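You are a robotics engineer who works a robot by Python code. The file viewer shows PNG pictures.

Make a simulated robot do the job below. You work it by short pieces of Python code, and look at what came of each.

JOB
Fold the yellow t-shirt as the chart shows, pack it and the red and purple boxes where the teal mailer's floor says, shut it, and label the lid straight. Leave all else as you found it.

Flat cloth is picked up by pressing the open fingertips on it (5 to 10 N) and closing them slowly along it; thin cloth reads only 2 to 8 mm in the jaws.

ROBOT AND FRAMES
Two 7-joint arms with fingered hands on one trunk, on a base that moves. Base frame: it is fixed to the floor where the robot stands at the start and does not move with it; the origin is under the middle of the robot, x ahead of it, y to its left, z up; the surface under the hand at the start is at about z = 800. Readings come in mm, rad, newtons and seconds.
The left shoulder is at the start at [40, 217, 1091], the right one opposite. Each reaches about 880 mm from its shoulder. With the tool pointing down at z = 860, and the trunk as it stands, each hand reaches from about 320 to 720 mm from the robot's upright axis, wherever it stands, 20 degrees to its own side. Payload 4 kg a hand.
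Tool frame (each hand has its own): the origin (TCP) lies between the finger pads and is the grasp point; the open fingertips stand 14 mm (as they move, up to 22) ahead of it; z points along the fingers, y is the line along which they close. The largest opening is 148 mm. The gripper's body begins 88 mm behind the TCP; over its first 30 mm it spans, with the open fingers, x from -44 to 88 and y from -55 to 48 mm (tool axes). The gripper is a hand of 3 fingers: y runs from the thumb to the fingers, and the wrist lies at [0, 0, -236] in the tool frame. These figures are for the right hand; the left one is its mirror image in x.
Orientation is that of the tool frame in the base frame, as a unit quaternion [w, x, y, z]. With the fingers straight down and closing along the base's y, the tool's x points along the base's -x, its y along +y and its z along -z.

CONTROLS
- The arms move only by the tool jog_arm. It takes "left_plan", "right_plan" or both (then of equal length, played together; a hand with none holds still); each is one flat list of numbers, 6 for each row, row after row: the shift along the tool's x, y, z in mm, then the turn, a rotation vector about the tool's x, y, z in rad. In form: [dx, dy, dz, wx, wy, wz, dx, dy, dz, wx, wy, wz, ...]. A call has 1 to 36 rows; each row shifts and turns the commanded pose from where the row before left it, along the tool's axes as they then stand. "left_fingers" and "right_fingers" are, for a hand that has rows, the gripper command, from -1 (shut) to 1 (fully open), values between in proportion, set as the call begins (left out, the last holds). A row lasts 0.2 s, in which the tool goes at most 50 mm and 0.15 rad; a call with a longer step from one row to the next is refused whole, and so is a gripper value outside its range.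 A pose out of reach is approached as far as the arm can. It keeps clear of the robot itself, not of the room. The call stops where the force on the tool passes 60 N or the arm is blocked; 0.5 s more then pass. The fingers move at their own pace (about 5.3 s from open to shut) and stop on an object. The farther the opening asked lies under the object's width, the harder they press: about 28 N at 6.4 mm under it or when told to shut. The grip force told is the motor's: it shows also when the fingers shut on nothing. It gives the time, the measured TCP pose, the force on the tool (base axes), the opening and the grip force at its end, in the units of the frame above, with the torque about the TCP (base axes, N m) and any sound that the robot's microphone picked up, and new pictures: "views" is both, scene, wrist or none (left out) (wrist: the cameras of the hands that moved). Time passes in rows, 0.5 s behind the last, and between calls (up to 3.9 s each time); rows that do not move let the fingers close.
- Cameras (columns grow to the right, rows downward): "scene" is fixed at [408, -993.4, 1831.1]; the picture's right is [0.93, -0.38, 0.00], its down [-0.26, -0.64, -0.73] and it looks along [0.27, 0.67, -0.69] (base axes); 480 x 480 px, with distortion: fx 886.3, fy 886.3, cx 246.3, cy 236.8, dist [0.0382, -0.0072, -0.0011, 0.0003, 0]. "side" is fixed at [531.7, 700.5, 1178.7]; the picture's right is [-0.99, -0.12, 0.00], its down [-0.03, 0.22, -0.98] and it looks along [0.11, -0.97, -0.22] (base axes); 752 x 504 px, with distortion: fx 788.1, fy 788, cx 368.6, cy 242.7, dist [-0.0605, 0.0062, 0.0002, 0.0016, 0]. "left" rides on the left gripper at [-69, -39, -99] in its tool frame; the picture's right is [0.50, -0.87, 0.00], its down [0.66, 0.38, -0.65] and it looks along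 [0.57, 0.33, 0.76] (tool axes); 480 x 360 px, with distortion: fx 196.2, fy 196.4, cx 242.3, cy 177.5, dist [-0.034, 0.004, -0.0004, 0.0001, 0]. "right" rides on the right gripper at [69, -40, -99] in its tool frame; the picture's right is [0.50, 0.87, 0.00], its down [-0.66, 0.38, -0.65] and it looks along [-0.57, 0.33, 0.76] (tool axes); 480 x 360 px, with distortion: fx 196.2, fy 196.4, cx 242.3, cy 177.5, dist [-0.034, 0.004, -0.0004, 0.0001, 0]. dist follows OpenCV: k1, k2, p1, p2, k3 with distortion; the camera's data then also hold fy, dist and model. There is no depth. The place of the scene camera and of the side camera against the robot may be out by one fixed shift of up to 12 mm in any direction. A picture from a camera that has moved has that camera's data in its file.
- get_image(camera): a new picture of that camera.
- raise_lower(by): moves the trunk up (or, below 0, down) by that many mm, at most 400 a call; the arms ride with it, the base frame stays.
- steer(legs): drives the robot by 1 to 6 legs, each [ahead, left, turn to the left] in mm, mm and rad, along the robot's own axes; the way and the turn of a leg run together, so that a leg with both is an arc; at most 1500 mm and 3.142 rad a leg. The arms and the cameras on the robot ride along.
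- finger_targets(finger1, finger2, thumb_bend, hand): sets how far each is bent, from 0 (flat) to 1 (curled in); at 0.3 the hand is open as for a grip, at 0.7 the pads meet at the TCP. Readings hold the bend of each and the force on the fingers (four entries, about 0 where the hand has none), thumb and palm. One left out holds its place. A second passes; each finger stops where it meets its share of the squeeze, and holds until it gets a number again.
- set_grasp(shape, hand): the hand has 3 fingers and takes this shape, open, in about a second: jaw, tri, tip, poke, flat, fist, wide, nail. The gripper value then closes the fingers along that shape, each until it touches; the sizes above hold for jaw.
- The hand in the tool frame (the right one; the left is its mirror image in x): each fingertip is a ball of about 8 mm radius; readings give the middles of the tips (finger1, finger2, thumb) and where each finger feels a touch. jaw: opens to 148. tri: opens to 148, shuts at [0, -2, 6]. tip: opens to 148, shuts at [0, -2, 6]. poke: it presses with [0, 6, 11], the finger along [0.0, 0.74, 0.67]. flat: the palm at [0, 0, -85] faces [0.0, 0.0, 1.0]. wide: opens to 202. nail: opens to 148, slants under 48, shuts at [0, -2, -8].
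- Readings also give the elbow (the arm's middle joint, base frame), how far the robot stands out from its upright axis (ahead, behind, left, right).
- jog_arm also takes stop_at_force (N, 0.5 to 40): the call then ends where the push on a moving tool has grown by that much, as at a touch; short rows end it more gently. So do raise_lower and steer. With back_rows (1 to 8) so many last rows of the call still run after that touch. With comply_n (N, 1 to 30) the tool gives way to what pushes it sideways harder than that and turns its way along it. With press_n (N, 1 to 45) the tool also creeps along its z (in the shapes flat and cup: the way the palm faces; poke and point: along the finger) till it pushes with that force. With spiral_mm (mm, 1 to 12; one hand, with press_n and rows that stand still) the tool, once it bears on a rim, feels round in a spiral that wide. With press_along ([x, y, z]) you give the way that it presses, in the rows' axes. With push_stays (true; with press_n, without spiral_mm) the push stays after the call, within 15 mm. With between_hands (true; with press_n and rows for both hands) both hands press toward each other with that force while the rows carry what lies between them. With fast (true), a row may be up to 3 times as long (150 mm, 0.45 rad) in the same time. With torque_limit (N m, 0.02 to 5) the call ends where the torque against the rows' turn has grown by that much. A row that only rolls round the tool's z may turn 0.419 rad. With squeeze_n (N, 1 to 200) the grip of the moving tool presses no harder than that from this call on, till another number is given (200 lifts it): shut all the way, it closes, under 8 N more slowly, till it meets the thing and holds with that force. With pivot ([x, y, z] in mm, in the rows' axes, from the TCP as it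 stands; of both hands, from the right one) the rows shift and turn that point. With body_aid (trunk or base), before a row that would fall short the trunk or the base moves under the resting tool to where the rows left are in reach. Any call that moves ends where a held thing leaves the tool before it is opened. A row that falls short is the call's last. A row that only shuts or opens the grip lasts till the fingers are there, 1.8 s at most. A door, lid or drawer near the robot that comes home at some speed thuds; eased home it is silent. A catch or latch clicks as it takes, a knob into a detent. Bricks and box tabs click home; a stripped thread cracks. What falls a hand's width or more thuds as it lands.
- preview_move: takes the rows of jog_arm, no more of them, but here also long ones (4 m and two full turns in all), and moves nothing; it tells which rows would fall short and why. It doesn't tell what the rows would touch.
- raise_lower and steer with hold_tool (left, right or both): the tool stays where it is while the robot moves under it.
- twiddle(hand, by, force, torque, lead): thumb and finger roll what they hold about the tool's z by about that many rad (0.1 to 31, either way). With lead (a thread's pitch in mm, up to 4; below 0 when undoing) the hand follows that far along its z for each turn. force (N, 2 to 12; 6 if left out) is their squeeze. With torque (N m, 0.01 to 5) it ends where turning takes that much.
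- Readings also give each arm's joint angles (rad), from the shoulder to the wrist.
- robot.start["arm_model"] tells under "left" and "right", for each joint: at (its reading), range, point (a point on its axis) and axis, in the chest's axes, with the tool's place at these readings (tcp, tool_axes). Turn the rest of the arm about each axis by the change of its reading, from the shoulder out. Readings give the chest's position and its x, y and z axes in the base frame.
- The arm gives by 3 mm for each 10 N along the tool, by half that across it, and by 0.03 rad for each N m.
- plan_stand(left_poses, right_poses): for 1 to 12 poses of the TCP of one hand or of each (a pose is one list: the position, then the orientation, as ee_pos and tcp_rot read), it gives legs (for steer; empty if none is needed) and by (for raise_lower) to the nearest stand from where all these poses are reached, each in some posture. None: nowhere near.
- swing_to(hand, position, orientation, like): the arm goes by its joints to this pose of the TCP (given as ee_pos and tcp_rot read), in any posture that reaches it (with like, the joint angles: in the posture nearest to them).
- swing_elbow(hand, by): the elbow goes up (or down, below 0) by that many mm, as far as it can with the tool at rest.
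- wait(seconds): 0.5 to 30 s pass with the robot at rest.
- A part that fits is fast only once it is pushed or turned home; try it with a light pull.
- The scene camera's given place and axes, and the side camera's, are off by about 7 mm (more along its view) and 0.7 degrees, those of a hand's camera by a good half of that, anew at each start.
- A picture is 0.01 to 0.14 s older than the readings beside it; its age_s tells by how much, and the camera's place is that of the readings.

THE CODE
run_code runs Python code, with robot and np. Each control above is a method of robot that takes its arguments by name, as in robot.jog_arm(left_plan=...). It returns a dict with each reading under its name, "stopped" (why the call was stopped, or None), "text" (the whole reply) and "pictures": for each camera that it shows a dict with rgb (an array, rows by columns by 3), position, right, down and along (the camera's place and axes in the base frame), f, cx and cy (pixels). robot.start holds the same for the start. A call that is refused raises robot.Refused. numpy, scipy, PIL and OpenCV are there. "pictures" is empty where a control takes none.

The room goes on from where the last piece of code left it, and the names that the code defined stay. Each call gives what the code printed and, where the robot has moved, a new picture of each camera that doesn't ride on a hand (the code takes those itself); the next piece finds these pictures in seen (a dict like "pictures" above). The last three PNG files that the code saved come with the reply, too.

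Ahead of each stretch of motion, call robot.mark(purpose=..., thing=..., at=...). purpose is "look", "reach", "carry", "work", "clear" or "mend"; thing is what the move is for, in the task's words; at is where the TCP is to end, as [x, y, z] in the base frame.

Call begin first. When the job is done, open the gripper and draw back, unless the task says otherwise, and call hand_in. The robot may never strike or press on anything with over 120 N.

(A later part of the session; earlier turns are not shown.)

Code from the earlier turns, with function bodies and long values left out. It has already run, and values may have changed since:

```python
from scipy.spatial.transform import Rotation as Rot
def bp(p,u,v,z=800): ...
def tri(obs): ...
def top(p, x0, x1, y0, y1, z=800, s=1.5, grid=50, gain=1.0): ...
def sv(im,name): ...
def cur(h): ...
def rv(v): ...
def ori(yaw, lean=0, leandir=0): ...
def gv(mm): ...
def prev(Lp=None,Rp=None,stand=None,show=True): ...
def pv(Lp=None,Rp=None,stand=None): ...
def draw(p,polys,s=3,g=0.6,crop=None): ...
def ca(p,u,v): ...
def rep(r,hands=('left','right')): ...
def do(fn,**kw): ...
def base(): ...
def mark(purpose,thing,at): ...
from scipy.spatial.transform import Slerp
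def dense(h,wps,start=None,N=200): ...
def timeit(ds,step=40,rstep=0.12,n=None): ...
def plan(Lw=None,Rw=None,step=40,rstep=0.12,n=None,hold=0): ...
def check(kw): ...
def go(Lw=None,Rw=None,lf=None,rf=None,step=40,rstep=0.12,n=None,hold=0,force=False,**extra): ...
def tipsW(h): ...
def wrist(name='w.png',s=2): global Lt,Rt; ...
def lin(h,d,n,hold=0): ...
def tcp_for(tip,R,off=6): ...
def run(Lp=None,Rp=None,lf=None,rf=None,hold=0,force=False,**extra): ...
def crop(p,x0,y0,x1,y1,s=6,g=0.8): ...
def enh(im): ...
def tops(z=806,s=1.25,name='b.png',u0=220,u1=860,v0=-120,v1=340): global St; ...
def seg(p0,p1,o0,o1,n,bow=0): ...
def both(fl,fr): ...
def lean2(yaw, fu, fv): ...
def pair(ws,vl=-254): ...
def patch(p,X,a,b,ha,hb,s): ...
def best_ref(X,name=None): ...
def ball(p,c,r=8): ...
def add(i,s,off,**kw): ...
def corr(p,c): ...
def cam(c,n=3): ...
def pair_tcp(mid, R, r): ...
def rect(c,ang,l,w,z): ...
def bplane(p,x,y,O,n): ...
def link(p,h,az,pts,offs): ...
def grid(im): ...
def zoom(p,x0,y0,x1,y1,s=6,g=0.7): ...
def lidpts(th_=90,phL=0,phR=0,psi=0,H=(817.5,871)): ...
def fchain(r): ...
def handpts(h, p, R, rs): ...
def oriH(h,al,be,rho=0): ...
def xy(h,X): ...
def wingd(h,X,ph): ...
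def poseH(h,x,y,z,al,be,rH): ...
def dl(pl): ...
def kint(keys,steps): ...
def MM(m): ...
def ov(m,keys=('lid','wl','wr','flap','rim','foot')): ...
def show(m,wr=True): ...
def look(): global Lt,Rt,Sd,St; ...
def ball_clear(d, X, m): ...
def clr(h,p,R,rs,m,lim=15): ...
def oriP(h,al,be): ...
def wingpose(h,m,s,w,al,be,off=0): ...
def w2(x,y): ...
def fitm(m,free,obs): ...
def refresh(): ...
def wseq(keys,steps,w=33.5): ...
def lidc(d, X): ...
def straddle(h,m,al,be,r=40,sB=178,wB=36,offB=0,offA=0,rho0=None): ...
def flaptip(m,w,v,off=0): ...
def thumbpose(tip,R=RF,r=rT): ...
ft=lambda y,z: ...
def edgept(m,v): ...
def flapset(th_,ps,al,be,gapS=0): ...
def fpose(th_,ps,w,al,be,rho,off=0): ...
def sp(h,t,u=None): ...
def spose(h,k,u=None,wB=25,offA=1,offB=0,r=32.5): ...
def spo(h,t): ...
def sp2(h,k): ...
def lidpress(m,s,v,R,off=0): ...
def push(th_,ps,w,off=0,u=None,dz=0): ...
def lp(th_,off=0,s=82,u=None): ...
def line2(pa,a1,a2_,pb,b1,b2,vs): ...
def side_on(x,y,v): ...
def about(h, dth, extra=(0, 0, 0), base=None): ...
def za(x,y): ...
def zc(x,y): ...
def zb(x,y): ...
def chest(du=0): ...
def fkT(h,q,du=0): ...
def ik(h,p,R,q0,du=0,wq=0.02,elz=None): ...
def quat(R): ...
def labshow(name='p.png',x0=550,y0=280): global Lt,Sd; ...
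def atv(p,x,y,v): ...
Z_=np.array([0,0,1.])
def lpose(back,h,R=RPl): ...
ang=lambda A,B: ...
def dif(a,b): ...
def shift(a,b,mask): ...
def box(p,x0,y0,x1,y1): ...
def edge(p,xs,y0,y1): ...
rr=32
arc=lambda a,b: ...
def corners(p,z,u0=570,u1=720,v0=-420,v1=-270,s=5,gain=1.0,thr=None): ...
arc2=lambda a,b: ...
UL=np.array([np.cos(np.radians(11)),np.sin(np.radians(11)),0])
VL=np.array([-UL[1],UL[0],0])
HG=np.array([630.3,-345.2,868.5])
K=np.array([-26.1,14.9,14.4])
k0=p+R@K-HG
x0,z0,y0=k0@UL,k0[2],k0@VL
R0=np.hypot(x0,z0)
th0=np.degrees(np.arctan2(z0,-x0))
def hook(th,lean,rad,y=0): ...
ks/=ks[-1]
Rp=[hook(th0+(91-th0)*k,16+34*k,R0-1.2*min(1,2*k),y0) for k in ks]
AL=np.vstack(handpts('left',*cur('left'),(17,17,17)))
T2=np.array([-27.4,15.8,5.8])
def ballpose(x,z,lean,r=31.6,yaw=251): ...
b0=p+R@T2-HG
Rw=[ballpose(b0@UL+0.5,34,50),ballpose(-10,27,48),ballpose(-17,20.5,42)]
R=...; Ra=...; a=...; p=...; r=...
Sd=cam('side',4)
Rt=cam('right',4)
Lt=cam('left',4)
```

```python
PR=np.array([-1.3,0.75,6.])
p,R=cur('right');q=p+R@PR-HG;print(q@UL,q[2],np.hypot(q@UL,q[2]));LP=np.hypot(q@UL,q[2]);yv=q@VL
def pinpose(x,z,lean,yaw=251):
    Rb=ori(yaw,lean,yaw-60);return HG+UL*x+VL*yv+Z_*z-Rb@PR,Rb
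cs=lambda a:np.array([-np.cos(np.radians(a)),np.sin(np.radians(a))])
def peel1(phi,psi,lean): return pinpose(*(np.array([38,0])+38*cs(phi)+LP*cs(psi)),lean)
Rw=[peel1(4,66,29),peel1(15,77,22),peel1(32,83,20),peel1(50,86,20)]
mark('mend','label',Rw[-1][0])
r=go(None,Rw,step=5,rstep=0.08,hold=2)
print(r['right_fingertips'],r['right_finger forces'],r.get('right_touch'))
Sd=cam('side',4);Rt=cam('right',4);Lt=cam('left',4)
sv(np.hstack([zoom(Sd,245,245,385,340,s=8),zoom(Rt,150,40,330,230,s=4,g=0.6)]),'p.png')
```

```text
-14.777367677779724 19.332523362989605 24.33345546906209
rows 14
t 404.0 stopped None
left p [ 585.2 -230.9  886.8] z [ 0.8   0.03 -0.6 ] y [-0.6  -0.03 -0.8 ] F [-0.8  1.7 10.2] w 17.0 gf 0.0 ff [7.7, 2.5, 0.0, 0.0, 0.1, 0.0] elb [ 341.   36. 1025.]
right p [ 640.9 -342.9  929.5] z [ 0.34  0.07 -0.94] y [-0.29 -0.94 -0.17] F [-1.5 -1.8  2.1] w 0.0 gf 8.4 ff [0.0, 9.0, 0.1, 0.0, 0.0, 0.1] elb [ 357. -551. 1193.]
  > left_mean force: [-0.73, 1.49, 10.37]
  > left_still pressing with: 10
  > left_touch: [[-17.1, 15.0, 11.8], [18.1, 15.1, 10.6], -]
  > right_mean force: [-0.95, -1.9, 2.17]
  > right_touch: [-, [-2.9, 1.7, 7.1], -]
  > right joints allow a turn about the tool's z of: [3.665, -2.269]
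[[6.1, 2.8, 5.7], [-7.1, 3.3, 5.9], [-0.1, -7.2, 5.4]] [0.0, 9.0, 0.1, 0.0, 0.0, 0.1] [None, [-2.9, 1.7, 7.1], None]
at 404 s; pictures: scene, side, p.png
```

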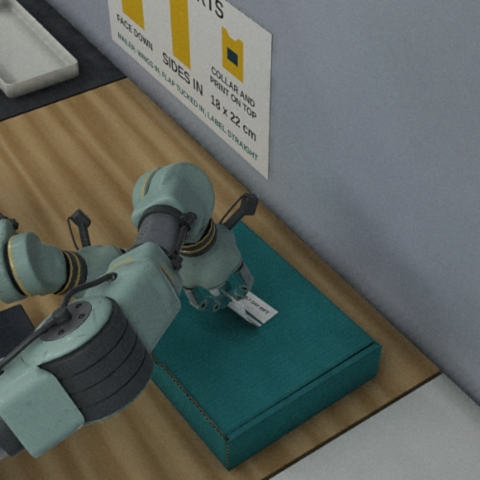

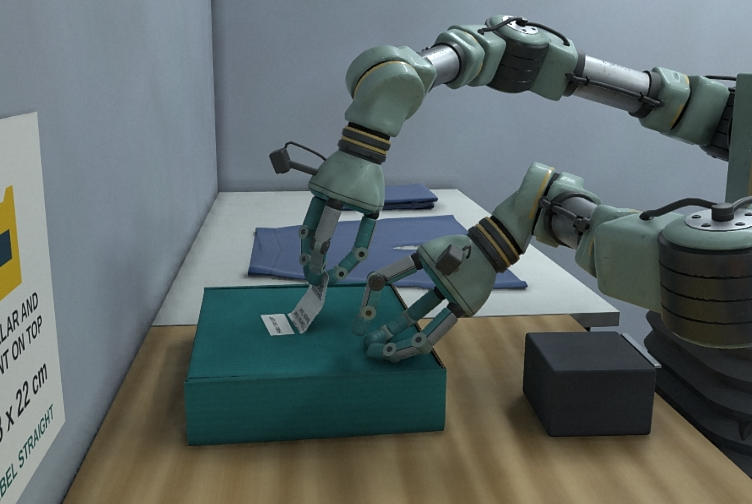

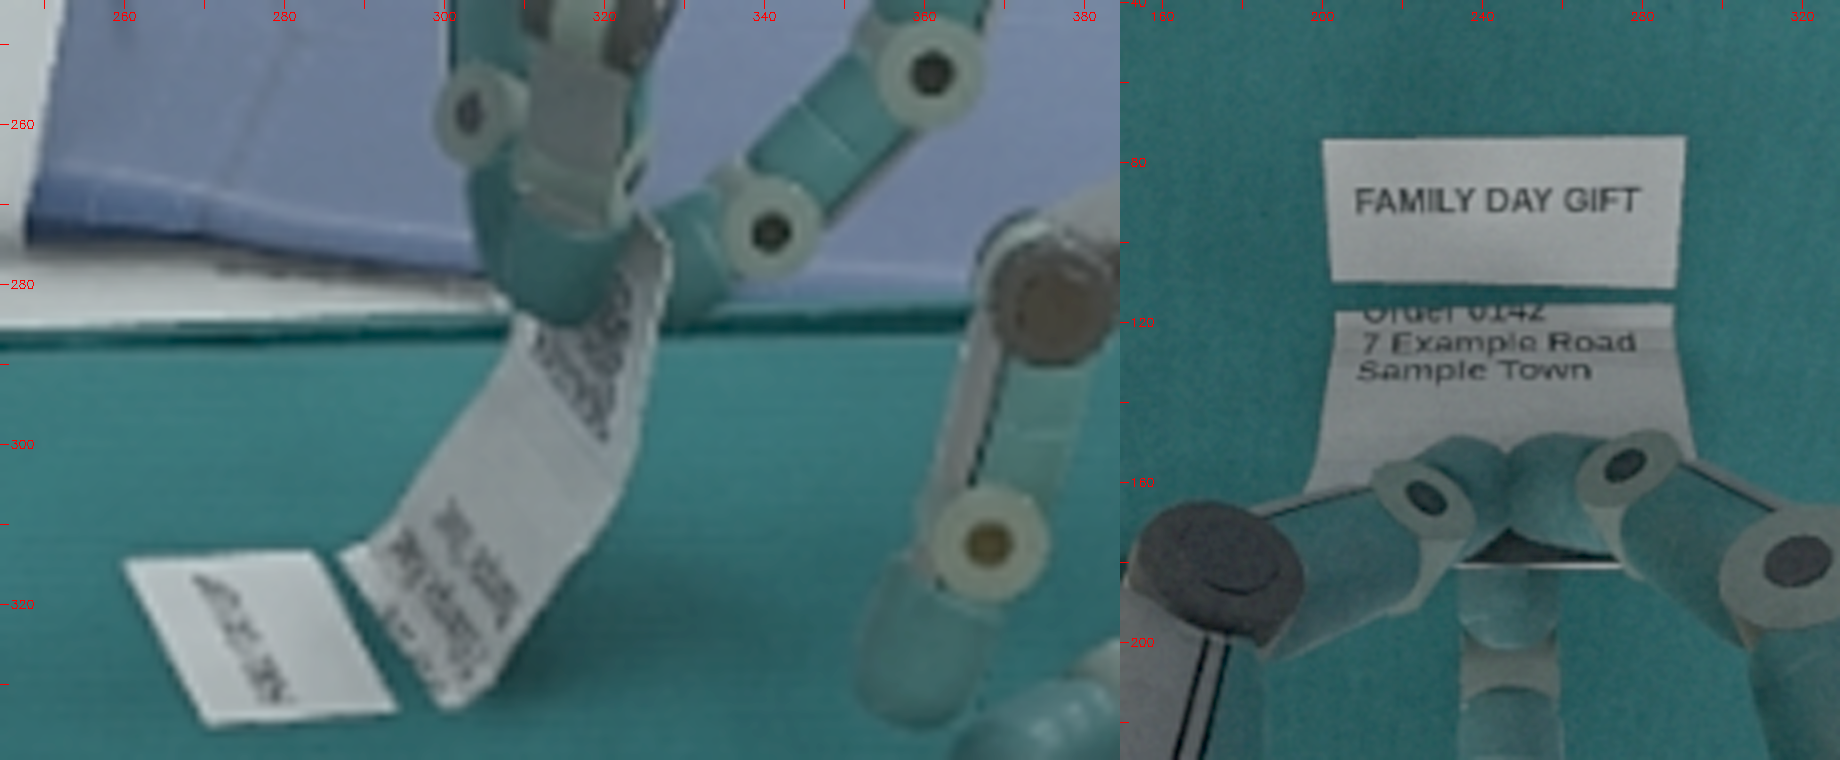

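```python
def peel2(chi,psi,lean): return pinpose(*(np.array([76,0])+38*cs(chi)+(38+LP)*cs(psi)),lean)
Rw=[pinpose(*(np.array([38,0])+38*cs(68)+LP*cs(86)),20),peel2(3,85,20),peel2(25,87,20),peel2(52,88,20),pinpose(52,112,22)]
mark('mend','label',Rw[-1][0])
r=go(None,Rw,step=6.5,rstep=0.08,hold=2)
print(r['right_fingertips'],r['right_finger forces'],r.get('right_touch'))
Sd=cam('side',4);Rt=cam('right',4);Lt=cam('left',4);St=cam('scene',4)
sv(np.hstack([zoom(Sd,235,205,375,345,s=6),zoom(Rt,150,40,330,250,s=4,g=0.6)]),'p.png')
```

```text
rows 16
t 408.1 stopped None
left p [ 585.5 -231.2  886.7] z [ 0.8   0.03 -0.6 ] y [-0.6  -0.03 -0.8 ] F [-0.3  2.1 10.3] w 18.7 gf 0.0 ff [7.8, 2.5, 0.1, 0.0, 0.0, 0.1] elb [ 341.   35. 1026.]
right p [ 680.3 -335.1  985.1] z [ 0.36  0.07 -0.93] y [-0.29 -0.94 -0.18] F [-0.3 -1.5  1. ] w 0.0 gf 8.6 ff [0.0, 9.2, 0.1, 0.0, 0.0, 0.0] elb [ 355. -505. 1199.]
  > left_mean force: [-0.26, 1.51, 10.3]
  > left_still pressing with: 10
  > left_touch: [[-17.9, 14.2, 11.6], [17.8, 16.0, 11.5], -]
  > right_mean force: [-0.05, -1.36, 0.92]
  > right_touch: [-, [-2.3, 1.0, 5.6], -]
  > right joints allow a turn about the tool's z of: [4.014, -1.92]
[[6.1, 2.8, 5.7], [-7.1, 3.3, 5.9], [-0.1, -7.2, 5.4]] [0.0, 9.2, 0.1, 0.0, 0.0, 0.0] [None, [-2.3, 1.0, 5.6], None]
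at 408 s; pictures: scene, side, p.png
```

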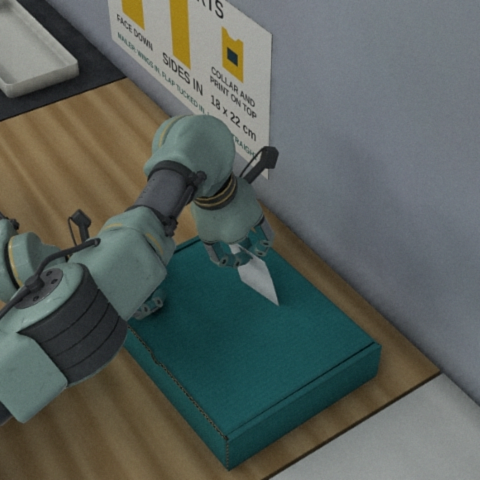

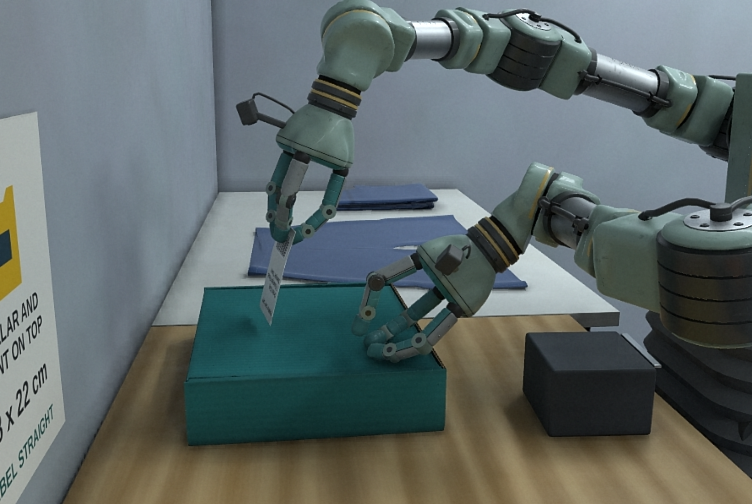

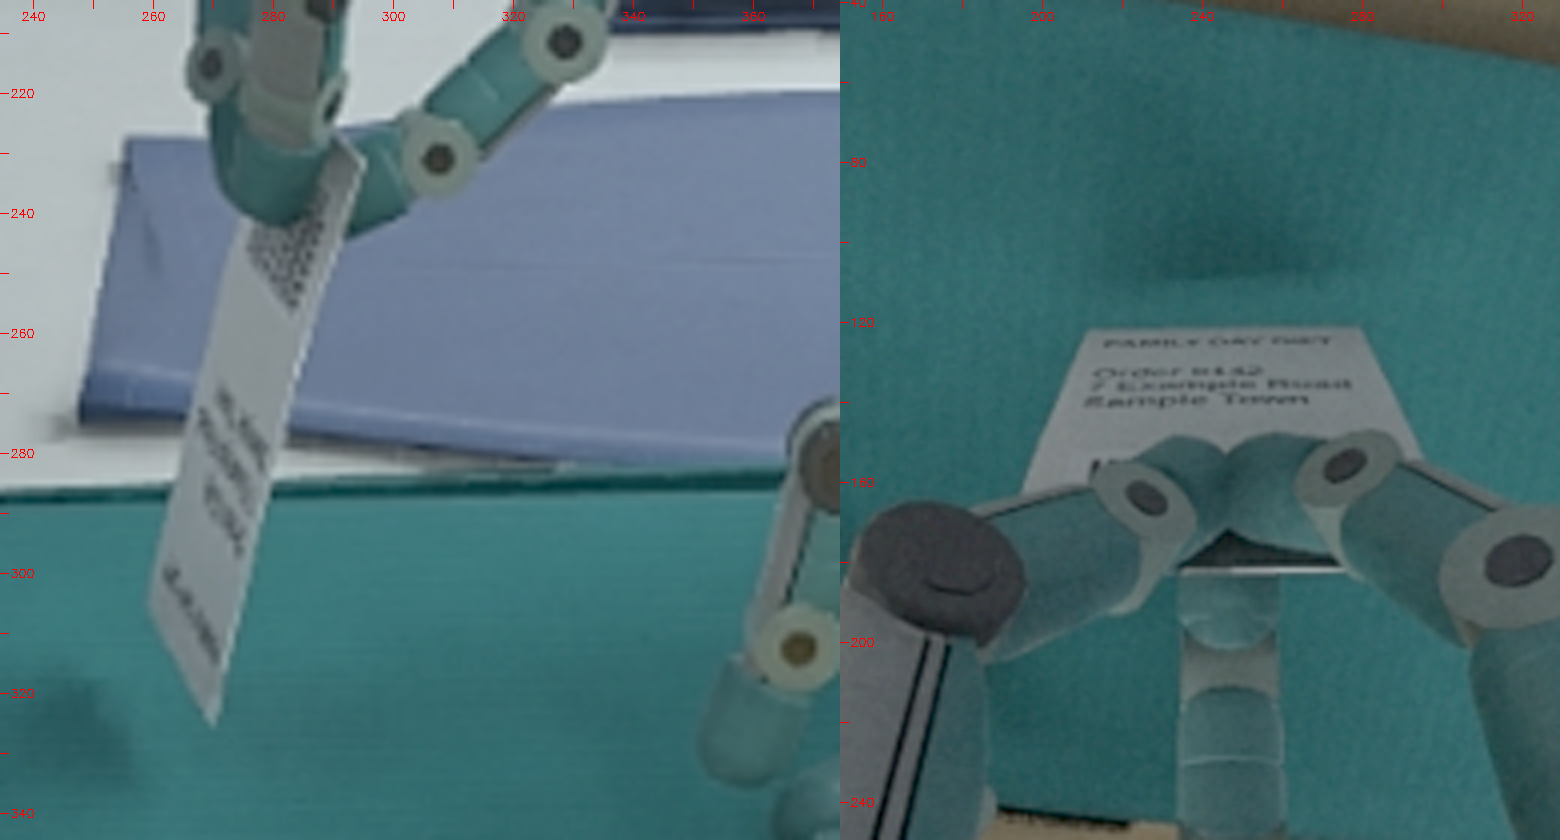

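```python
def fitedge(p,a,b,z,ch=None,w=5,n=30,sign=1):
    # refine a straight picture edge between a and b; returns world points at height z
    a=np.array(a,float);b=np.array(b,float);d_=(b-a)/np.linalg.norm(b-a);nn=np.array([-d_[1],d_[0]])
    im=p['rgb'].astype(np.float32);g=im[...,0] if ch is None else ch(im)
    from scipy.ndimage import map_coordinates as mc
    out=[];ss=np.arange(-w,w+.01,.25)
    for t in np.linspace(0,1,n):
        c=a+(b-a)*t;v=np.mean([mc(g,[c[1]+ss*nn[1]+k*d_[1],c[0]+ss*nn[0]+k*d_[0]],order=1) for k in(-1,0,1)],0)
        gr=np.abs(np.gradient(v));gr=np.clip(gr-0.4*gr.max(),0,None);s_=(gr*ss).sum()/gr.sum()
        out.append(bp(p,*(c+s_*nn),z))
    out=np.array(out);c=out.mean(0);dv=np.linalg.svd(out[:,:2]-c[:2])[2][0]
    if dv@(out[-1]-out[0])[:2]<0: dv=-dv
    return c.round(1),round(float(np.degrees(np.arctan2(dv[1],dv[0]))),2),round(float(np.std((out[:,:2]-c[:2])@[-dv[1],dv[0]])),2)
print('hinge edge scene',fitedge(St,(378,341),(285,258),872,w=5))
print('hinge edge right cam'); 
sv(np.hstack([zoom(St,150,200,400,480,s=3),np.pad(draw(Rt,[],s=2,g=0.6),((0,120),(0,0),(0,0)))]),'p.png')
sv(np.hstack([zoom(St,220,235,295,315,s=10),zoom(Sd,250,222,305,328,s=7)[:742] if False else np.pad(zoom(Sd,250,222,305,332,s=7),((0,30),(0,0),(0,0)))]),'w.png')
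```

```text
hinge edge scene (array([ 789.7, -392.3,  872. ]), 92.66, 0.14)
hinge edge right cam
at 408 s; pictures: p.png, w.png
```

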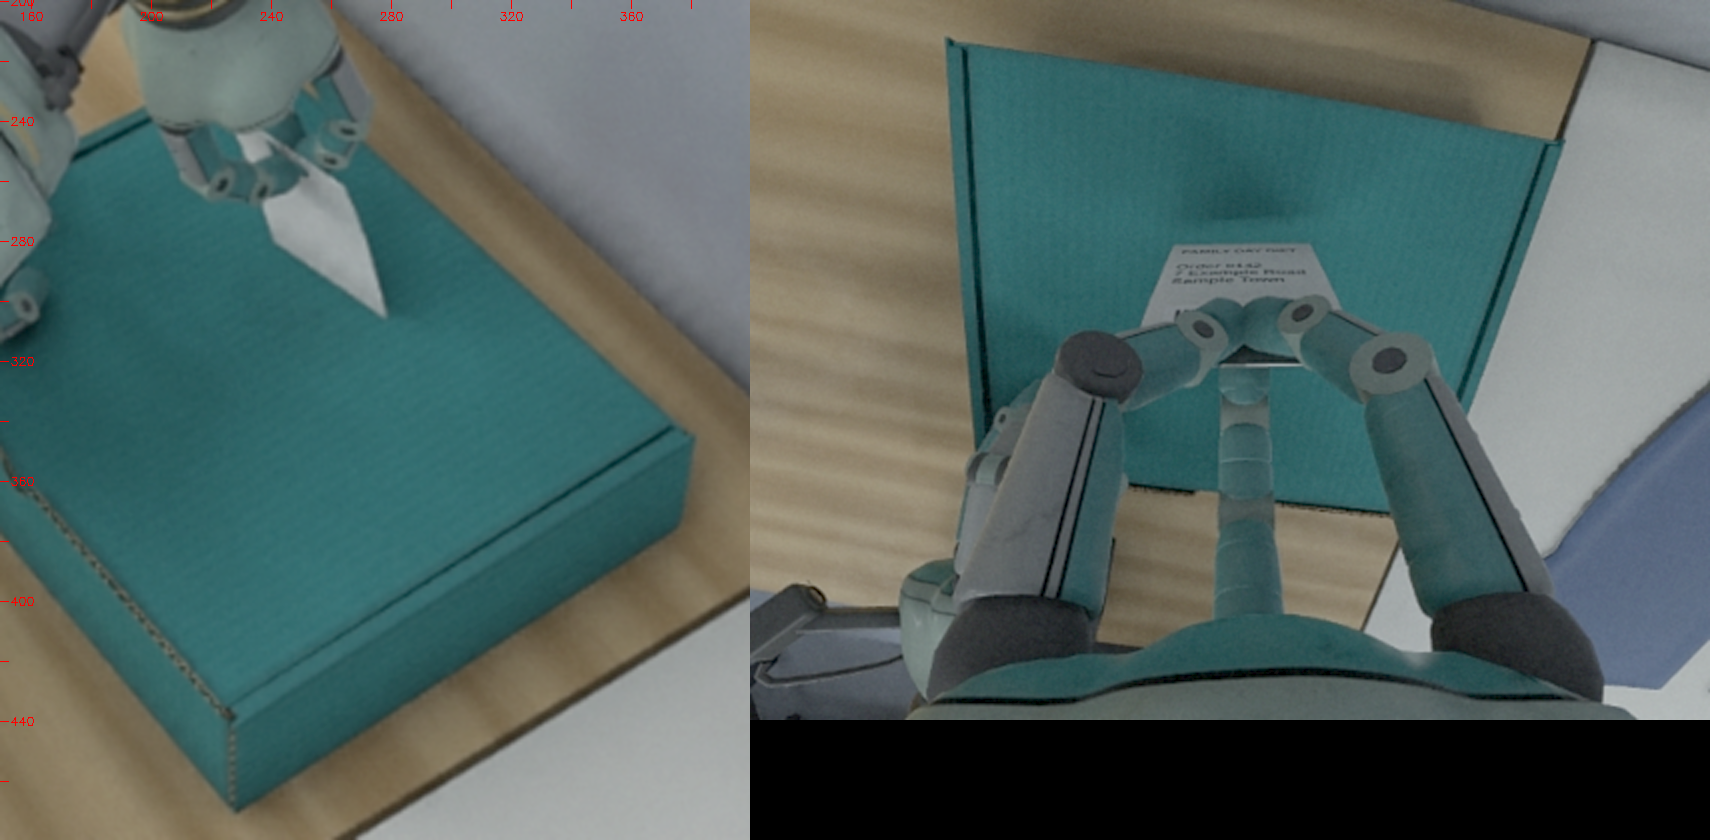

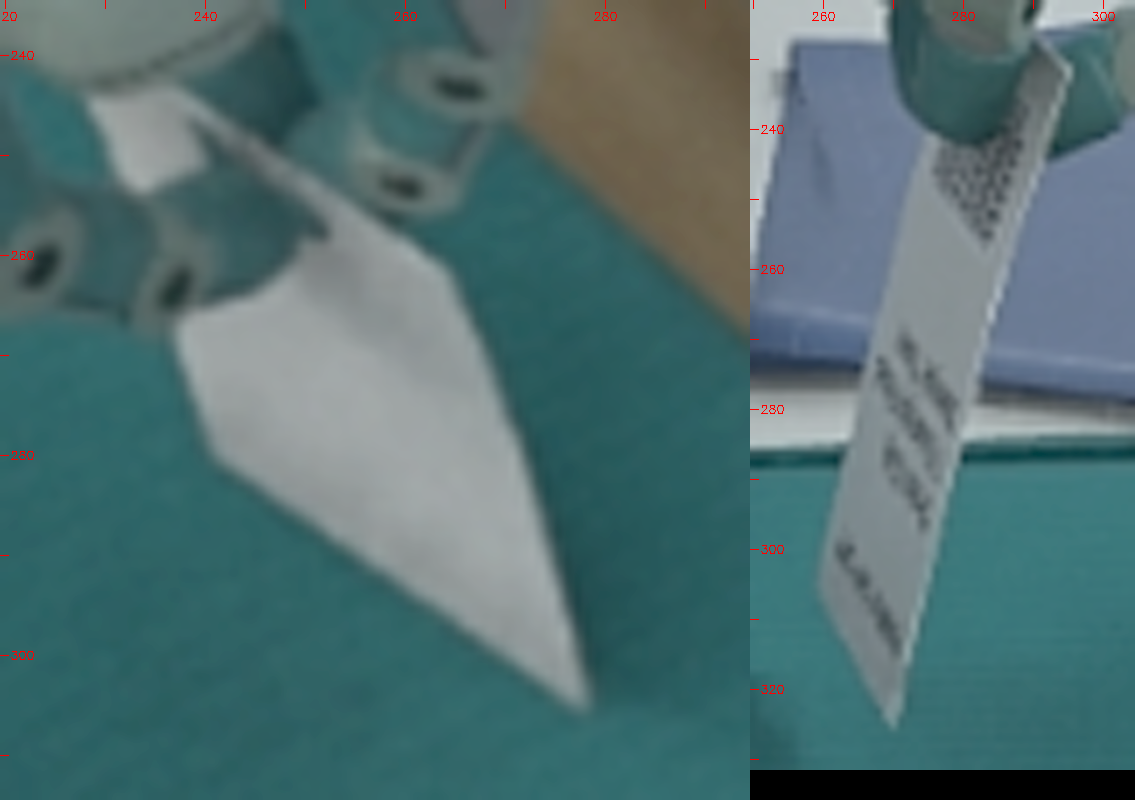

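```python
print('hinge edge right cam',fitedge(Rt,(395,69.5),(112,23),869.5,w=4))
print('left wall right cam',fitedge(Rt,(99.5,30),(111,210),872,w=4))
print('right wall right cam',fitedge(Rt,(404,78),(362,200),872,w=4))
FR,e1=tri([(St,278.5,306),(Sd,259,306)]);FL,e2=tri([(St,241,280.3),(Sd,270,326)])
print(FR,FL,e1,e2,ang(FR,FL)-90)
print('label far edge right cam',fitedge(Rt,(277,120.8),(215,121.8),(FR[2]+FL[2])/2-1,w=3))
p,R=cur('right');print(p+R@PR,np.degrees(np.arctan2(R[1,2],R[0,2])))
```

```text
hinge edge right cam (array([ 787.5, -326.1,  869.5]), 92.92, 0.26)
left wall right cam (array([ 671.9, -165.9,  872. ]), -177.17, 0.12)
right wall right cam (array([ 716.5, -500.7,  872. ]), -177.15, 0.08)
[ 714.96373814 -368.20185071  883.14833756] [ 699.22824935 -293.99206511  881.67904253] [1.1270374436240762, 1.1270374436238542] [0.6828501316252, 0.6828501316252553] 11.971713490598745
label far edge right cam (array([ 706.3, -331.5,  881.4]), 102.24, 0.36)
[ 681.11834088 -334.90926372  978.97117643] 10.983998149340504
at 408 s; pictures: none, as the robot has not moved
```

```python
YM=2.85;UM=np.array([np.cos(np.radians(YM)),np.sin(np.radians(YM)),0]);VM=np.array([-UM[1],UM[0],0])
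FE=np.array([712,-336,869.3])
def lay(back,h,lean=45,yaw=YM):
    Rb=ori(240+yaw,lean,180+yaw);return FE-UM*back+Z_*h-Rb@PR,Rb
AL=np.vstack(handpts('left',*cur('left'),(17,17,17)))
for back,h in ((56.3,90),(70.8,70.8),(88.4,41),(93.1,17),(110,17),(125,25),(130,60)):
    b,Rb=lay(back,h)
    for r_ in (8,14):
        hp=handpts('right',b,Rb,(r_,)*3);B=np.vstack(hp)
        D=(np.linalg.norm(AL[:,None,:3]-B[None,:,:3],axis=2)-AL[:,None,3]-B[None,:,3])
        print(back,h,r_,b.round(),D.min().round(),np.unravel_index(D.argmin(),D.shape),[(X[:,2]-X[:,3]).min().round(1) for X in hp])
pv(None,[lay(56.3,90),lay(93.1,17),lay(130,60)])
```

```text
56.3 90 8 [ 653. -339.  965.] 52.0 (np.int64(94), np.int64(94)) [np.float64(953.9), np.float64(945.4), np.float64(953.9), np.float64(1005.1)]
56.3 90 14 [ 653. -339.  965.] 52.0 (np.int64(94), np.int64(94)) [np.float64(956.0), np.float64(941.2), np.float64(956.0), np.float64(1005.1)]
70.8 70.8 8 [ 638. -340.  945.] 36.0 (np.int64(94), np.int64(94)) [np.float64(934.7), np.float64(926.2), np.float64(934.7), np.float64(985.9)]
70.8 70.8 14 [ 638. -340.  945.] 36.0 (np.int64(94), np.int64(94)) [np.float64(936.8), np.float64(922.0), np.float64(936.8), np.float64(985.9)]
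88.4 41 8 [ 621. -341.  916.] 17.0 (np.int64(94), np.int64(94)) [np.float64(904.9), np.float64(896.4), np.float64(904.9), np.float64(956.1)]
88.4 41 14 [ 621. -341.  916.] 17.0 (np.int64(94), np.int64(94)) [np.float64(907.0), np.float64(892.2), np.float64(907.0), np.float64(956.1)]
93.1 17 8 [ 616. -341.  892.] 9.0 (np.int64(94), np.int64(94)) [np.float64(880.9), np.float64(872.4), np.float64(880.9), np.float64(932.1)]
93.1 17 14 [ 616. -341.  892.] 9.0 (np.int64(94), np.int64(94)) [np.float64(883.0), np.float64(868.2), np.float64(883.0), np.float64(932.1)]
110 17 8 [ 599. -342.  892.] 5.0 (np.int64(94), np.int64(94)) [np.float64(880.9), np.float64(872.4), np.float64(880.9), np.float64(932.1)]
110 17 14 [ 599. -342.  892.] 5.0 (np.int64(94), np.int64(94)) [np.float64(883.0), np.float64(868.2), np.float64(883.0), np.float64(932.1)]
125 25 8 [ 584. -342.  900.] 5.0 (np.int64(94), np.int64(94)) [np.float64(888.9), np.float64(880.4), np.float64(888.9), np.float64(940.1)]
125 25 14 [ 584. -342.  900.] 5.0 (np.int64(94), np.int64(94)) [np.float64(891.0), np.float64(876.2), np.float64(891.0), np.float64(940.1)]
130 60 8 [ 579. -343.  935.] 18.0 (np.int64(94), np.int64(94)) [np.float64(923.9), np.float64(915.4), np.float64(923.9), np.float64(975.1)]
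130 60 14 [ 579. -343.  935.] 18.0 (np.int64(94), np.int64(94)) [np.float64(926.0), np.float64(911.2), np.float64(926.0), np.float64(975.1)]
['every row is in reach']
at 408 s; pictures: scene, side
```

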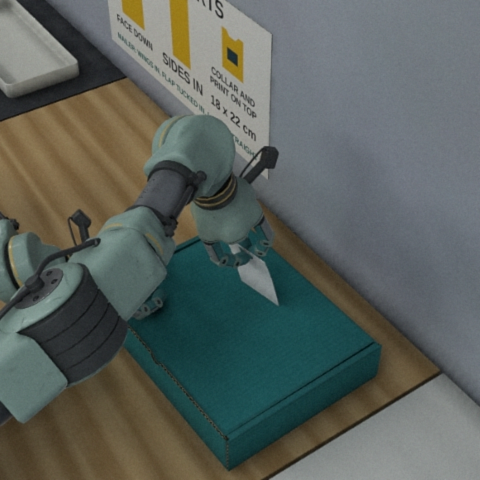

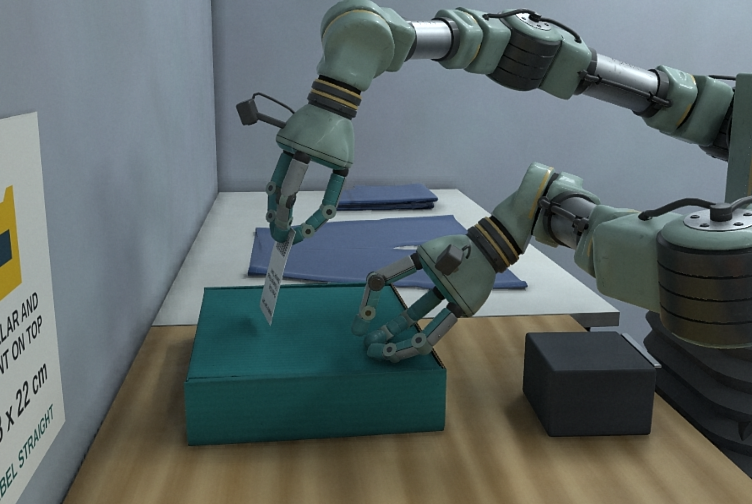

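```python
FE=np.array([712,-347,869.3]);LN=42
hv=lay(52.5,94,LN)
mark('carry','label',hv[0])
p,R=cur('right')
r=go(None,[((p+hv[0])/2+[0,0,3],Rot.from_matrix([R,hv[1]]).mean().as_matrix()),hv],step=10,rstep=0.08,hold=2)
Sd=cam('side',4);Rt=cam('right',4);St=cam('scene',4)
sv(np.hstack([zoom(Sd,245,215,355,335,s=6),draw(Rt,[],s=2,g=0.6)]),'p.png')
sv(np.hstack([zoom(St,215,250,305,330,s=9),zoom(Rt,170,70,320,190,s=6,g=0.6)]),'w.png')
```

```text
rows 9
t 410.8 stopped None
left p [ 585.5 -231.4  886.6] z [ 0.79  0.03 -0.61] y [-0.61 -0.03 -0.8 ] F [-0.2  2.1 10.4] w 18.6 gf 0.0 ff [7.5, 2.8, 0.1, 0.0, 0.1, 0.1] elb [ 341.   35. 1025.]
right p [ 656.8 -350.   968.3] z [ 0.67  0.04 -0.74] y [-0.32 -0.88 -0.34] F [-0.3 -2.5  2.8] w 0.0 gf 8.8 ff [0.0, 9.0, 0.1, 0.1, 0.0, 0.0] elb [ 341. -576. 1232.]
  > left_mean force: [-0.94, 1.87, 10.47]
  > left_still pressing with: 10
  > left_touch: [[-17.7, 15.1, 10.1], [18.3, 15.7, 11.1], -]
  > right_mean force: [0.22, -2.55, 2.83]
  > right_touch: [-, [-2.9, 0.7, 6.4], -]
  > right joints allow a turn about the tool's z of: [3.491, -3.142]
at 411 s; pictures: scene, side, p.png, w.png
```

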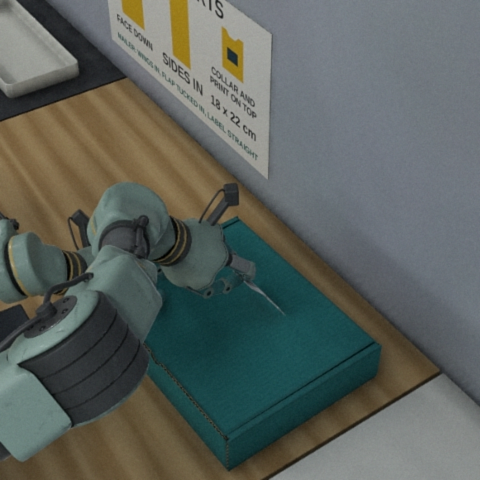

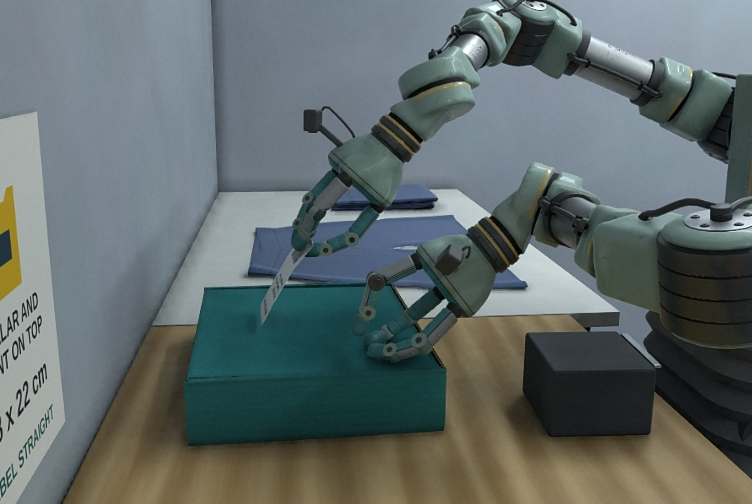

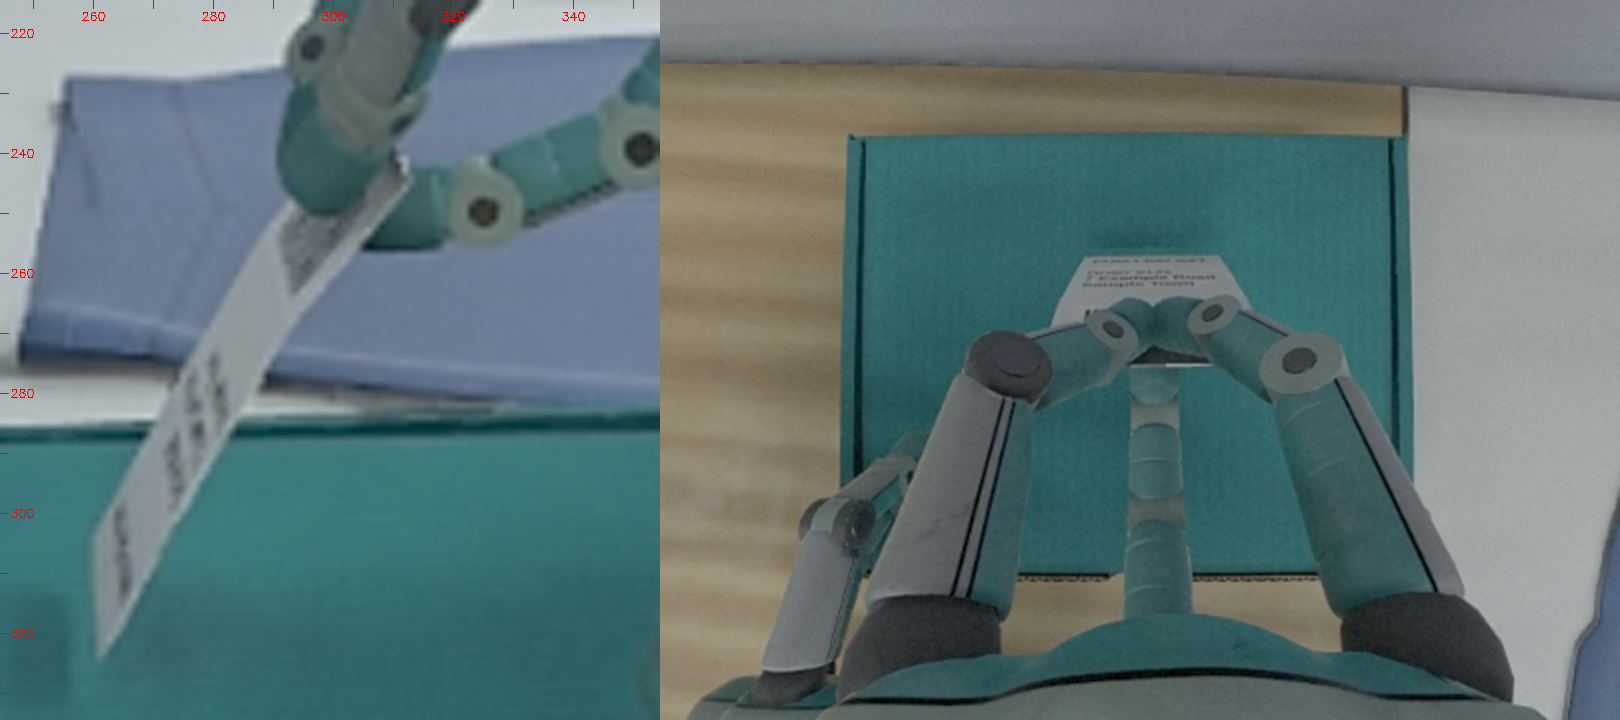

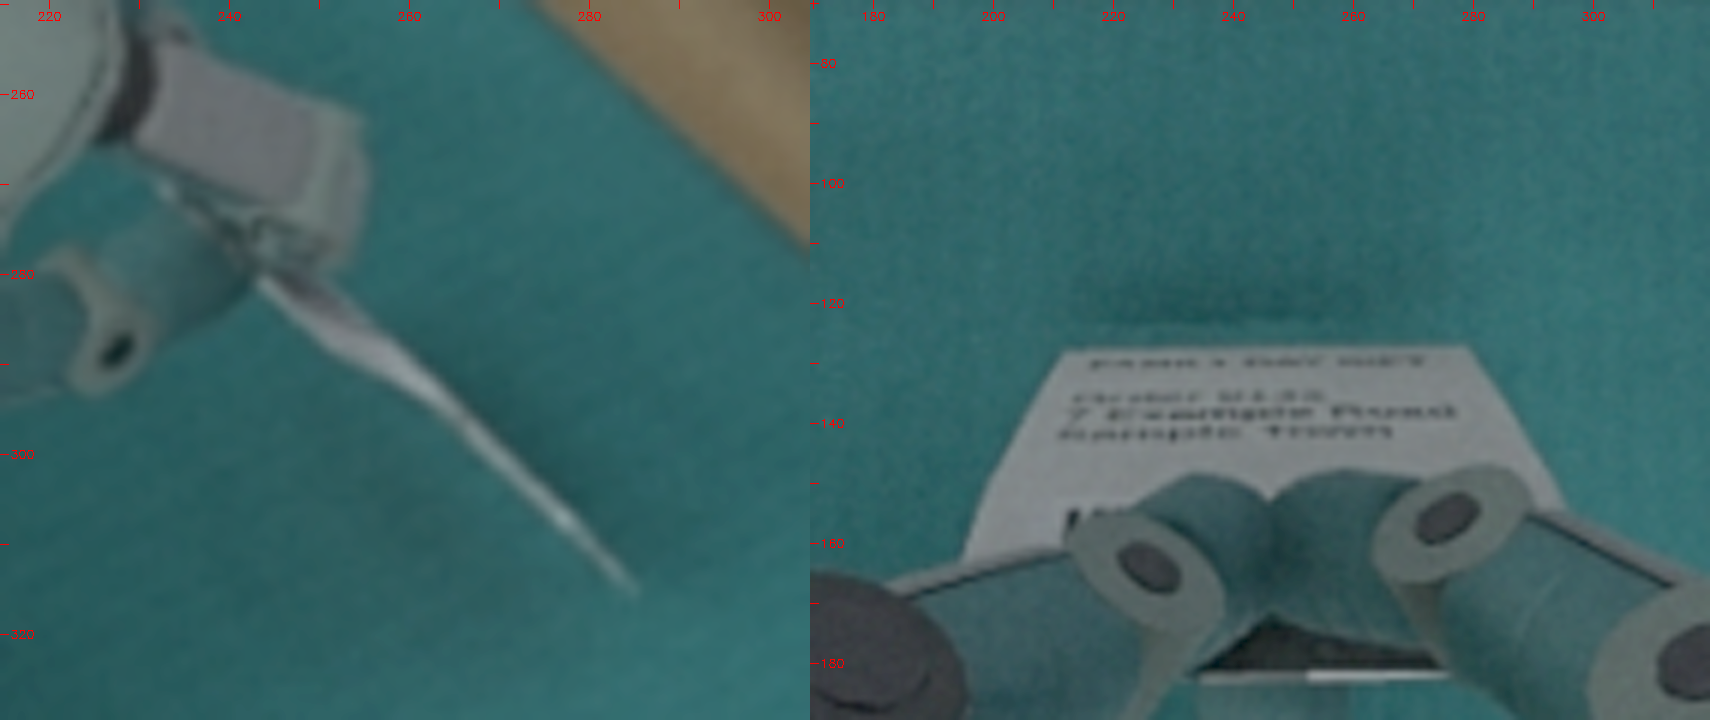

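```python
FR,e1=tri([(St,285.7,316),(Sd,259.8,304)]);FL,e2=tri([(Rt,211.6,128),(Sd,261,325)]);FR2,e3=tri([(Rt,279.2,127),(Sd,259.8,304)])
print(FR,FR2,FL,e1,e2,e3)
print('hinge',fitedge(Rt,(355,68),(110,68.5),869.5,w=4))
print('label far edge',fitedge(Rt,(276,127),(215,127.8),879,w=3))
p,R=cur('right');print(p+R@PR,np.degrees(np.arctan2(R[1,2],R[0,2])))
```

```text
[ 714.56915008 -387.13552028  879.74927175] [ 714.63148758 -385.52618905  880.57451182] [ 710.04870378 -309.25416755  878.10342752] [1.534809532152783, 1.5348095321527502] [1.0351339317840267, 1.0351339317840773] [1.2722118436728413, 1.272211843672953]
hinge (array([ 787.7, -328.2,  869.5]), 92.88, 0.17)
label far edge (array([ 710.9, -347.7,  879. ]), 94.08, 0.25)
[ 659.68631536 -349.82587305  962.841781  ] 3.3268714446794174
at 411 s; pictures: none, as the robot has not moved
```

```python
RLy=rv(UM*np.radians(1.1))@ori(240+2.85,LN,180+2.85)
p,R=cur('right');print(np.degrees(Rot.from_matrix(RLy@R.T).as_rotvec()))
def lay2(back,h): return FE-UM*back+Z_*h-RLy@PR,RLy
Rw=[lay2(52.8,84),lay2(60,79),lay2(67.3,73.8),lay2(80,57.5),lay2(87.2,42),lay2(90.9,27.5),lay2(92.1,16.6)]
mark('carry','label',Rw[-1][0])
r=go(None,Rw,step=9,hold=3)
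print(r['right_finger forces'],r.get('right_touch'))
Sd=cam('side',4);Rt=cam('right',4);St=cam('scene',4)
sv(np.hstack([zoom(Sd,245,245,365,345,s=7),draw(Rt,[],s=2,g=0.6)[:700]]),'p.png')
sv(np.hstack([top(Rt,580,800,-520,-150,869.5,2.5,gain=1.8),top(St,580,800,-520,-150,872,2.5,gain=1.2)]),'w.png')
```

```text
[ 0.93809531  0.1456469  -0.30362077]
rows 16
t 414.1 stopped None
left p [ 585.4 -231.4  886.8] z [ 0.8   0.03 -0.6 ] y [-0.6  -0.03 -0.8 ] F [ 0.   1.9 10. ] w 17.9 gf 0.0 ff [7.2, 2.9, 0.0, 0.0, 0.1, 0.1] elb [ 341.   35. 1025.]
right p [ 617.1 -351.6  892.2] z [ 0.67  0.04 -0.74] y [-0.33 -0.88 -0.35] F [-1.1 -2.5  3.4] w 0.0 gf 8.8 ff [0.1, 8.8, 0.0, 0.0, 0.0, 0.0] elb [ 352. -587. 1199.]
  > left_mean force: [-0.49, 1.93, 10.21]
  > left_still pressing with: 10
  > left_touch: [[-18.2, 14.9, 11.4], [17.4, 15.1, 11.0], -]
  > right_mean force: [-0.58, -2.58, 3.51]
  > right_touch: [-, [-2.9, 1.4, 5.9], -]
  > right joints allow a turn about the tool's z of: [3.142, -3.665]
[0.1, 8.8, 0.0, 0.0, 0.0, 0.0] [None, [-2.9, 1.4, 5.9], None]
at 414 s; pictures: scene, side, p.png, w.png
```

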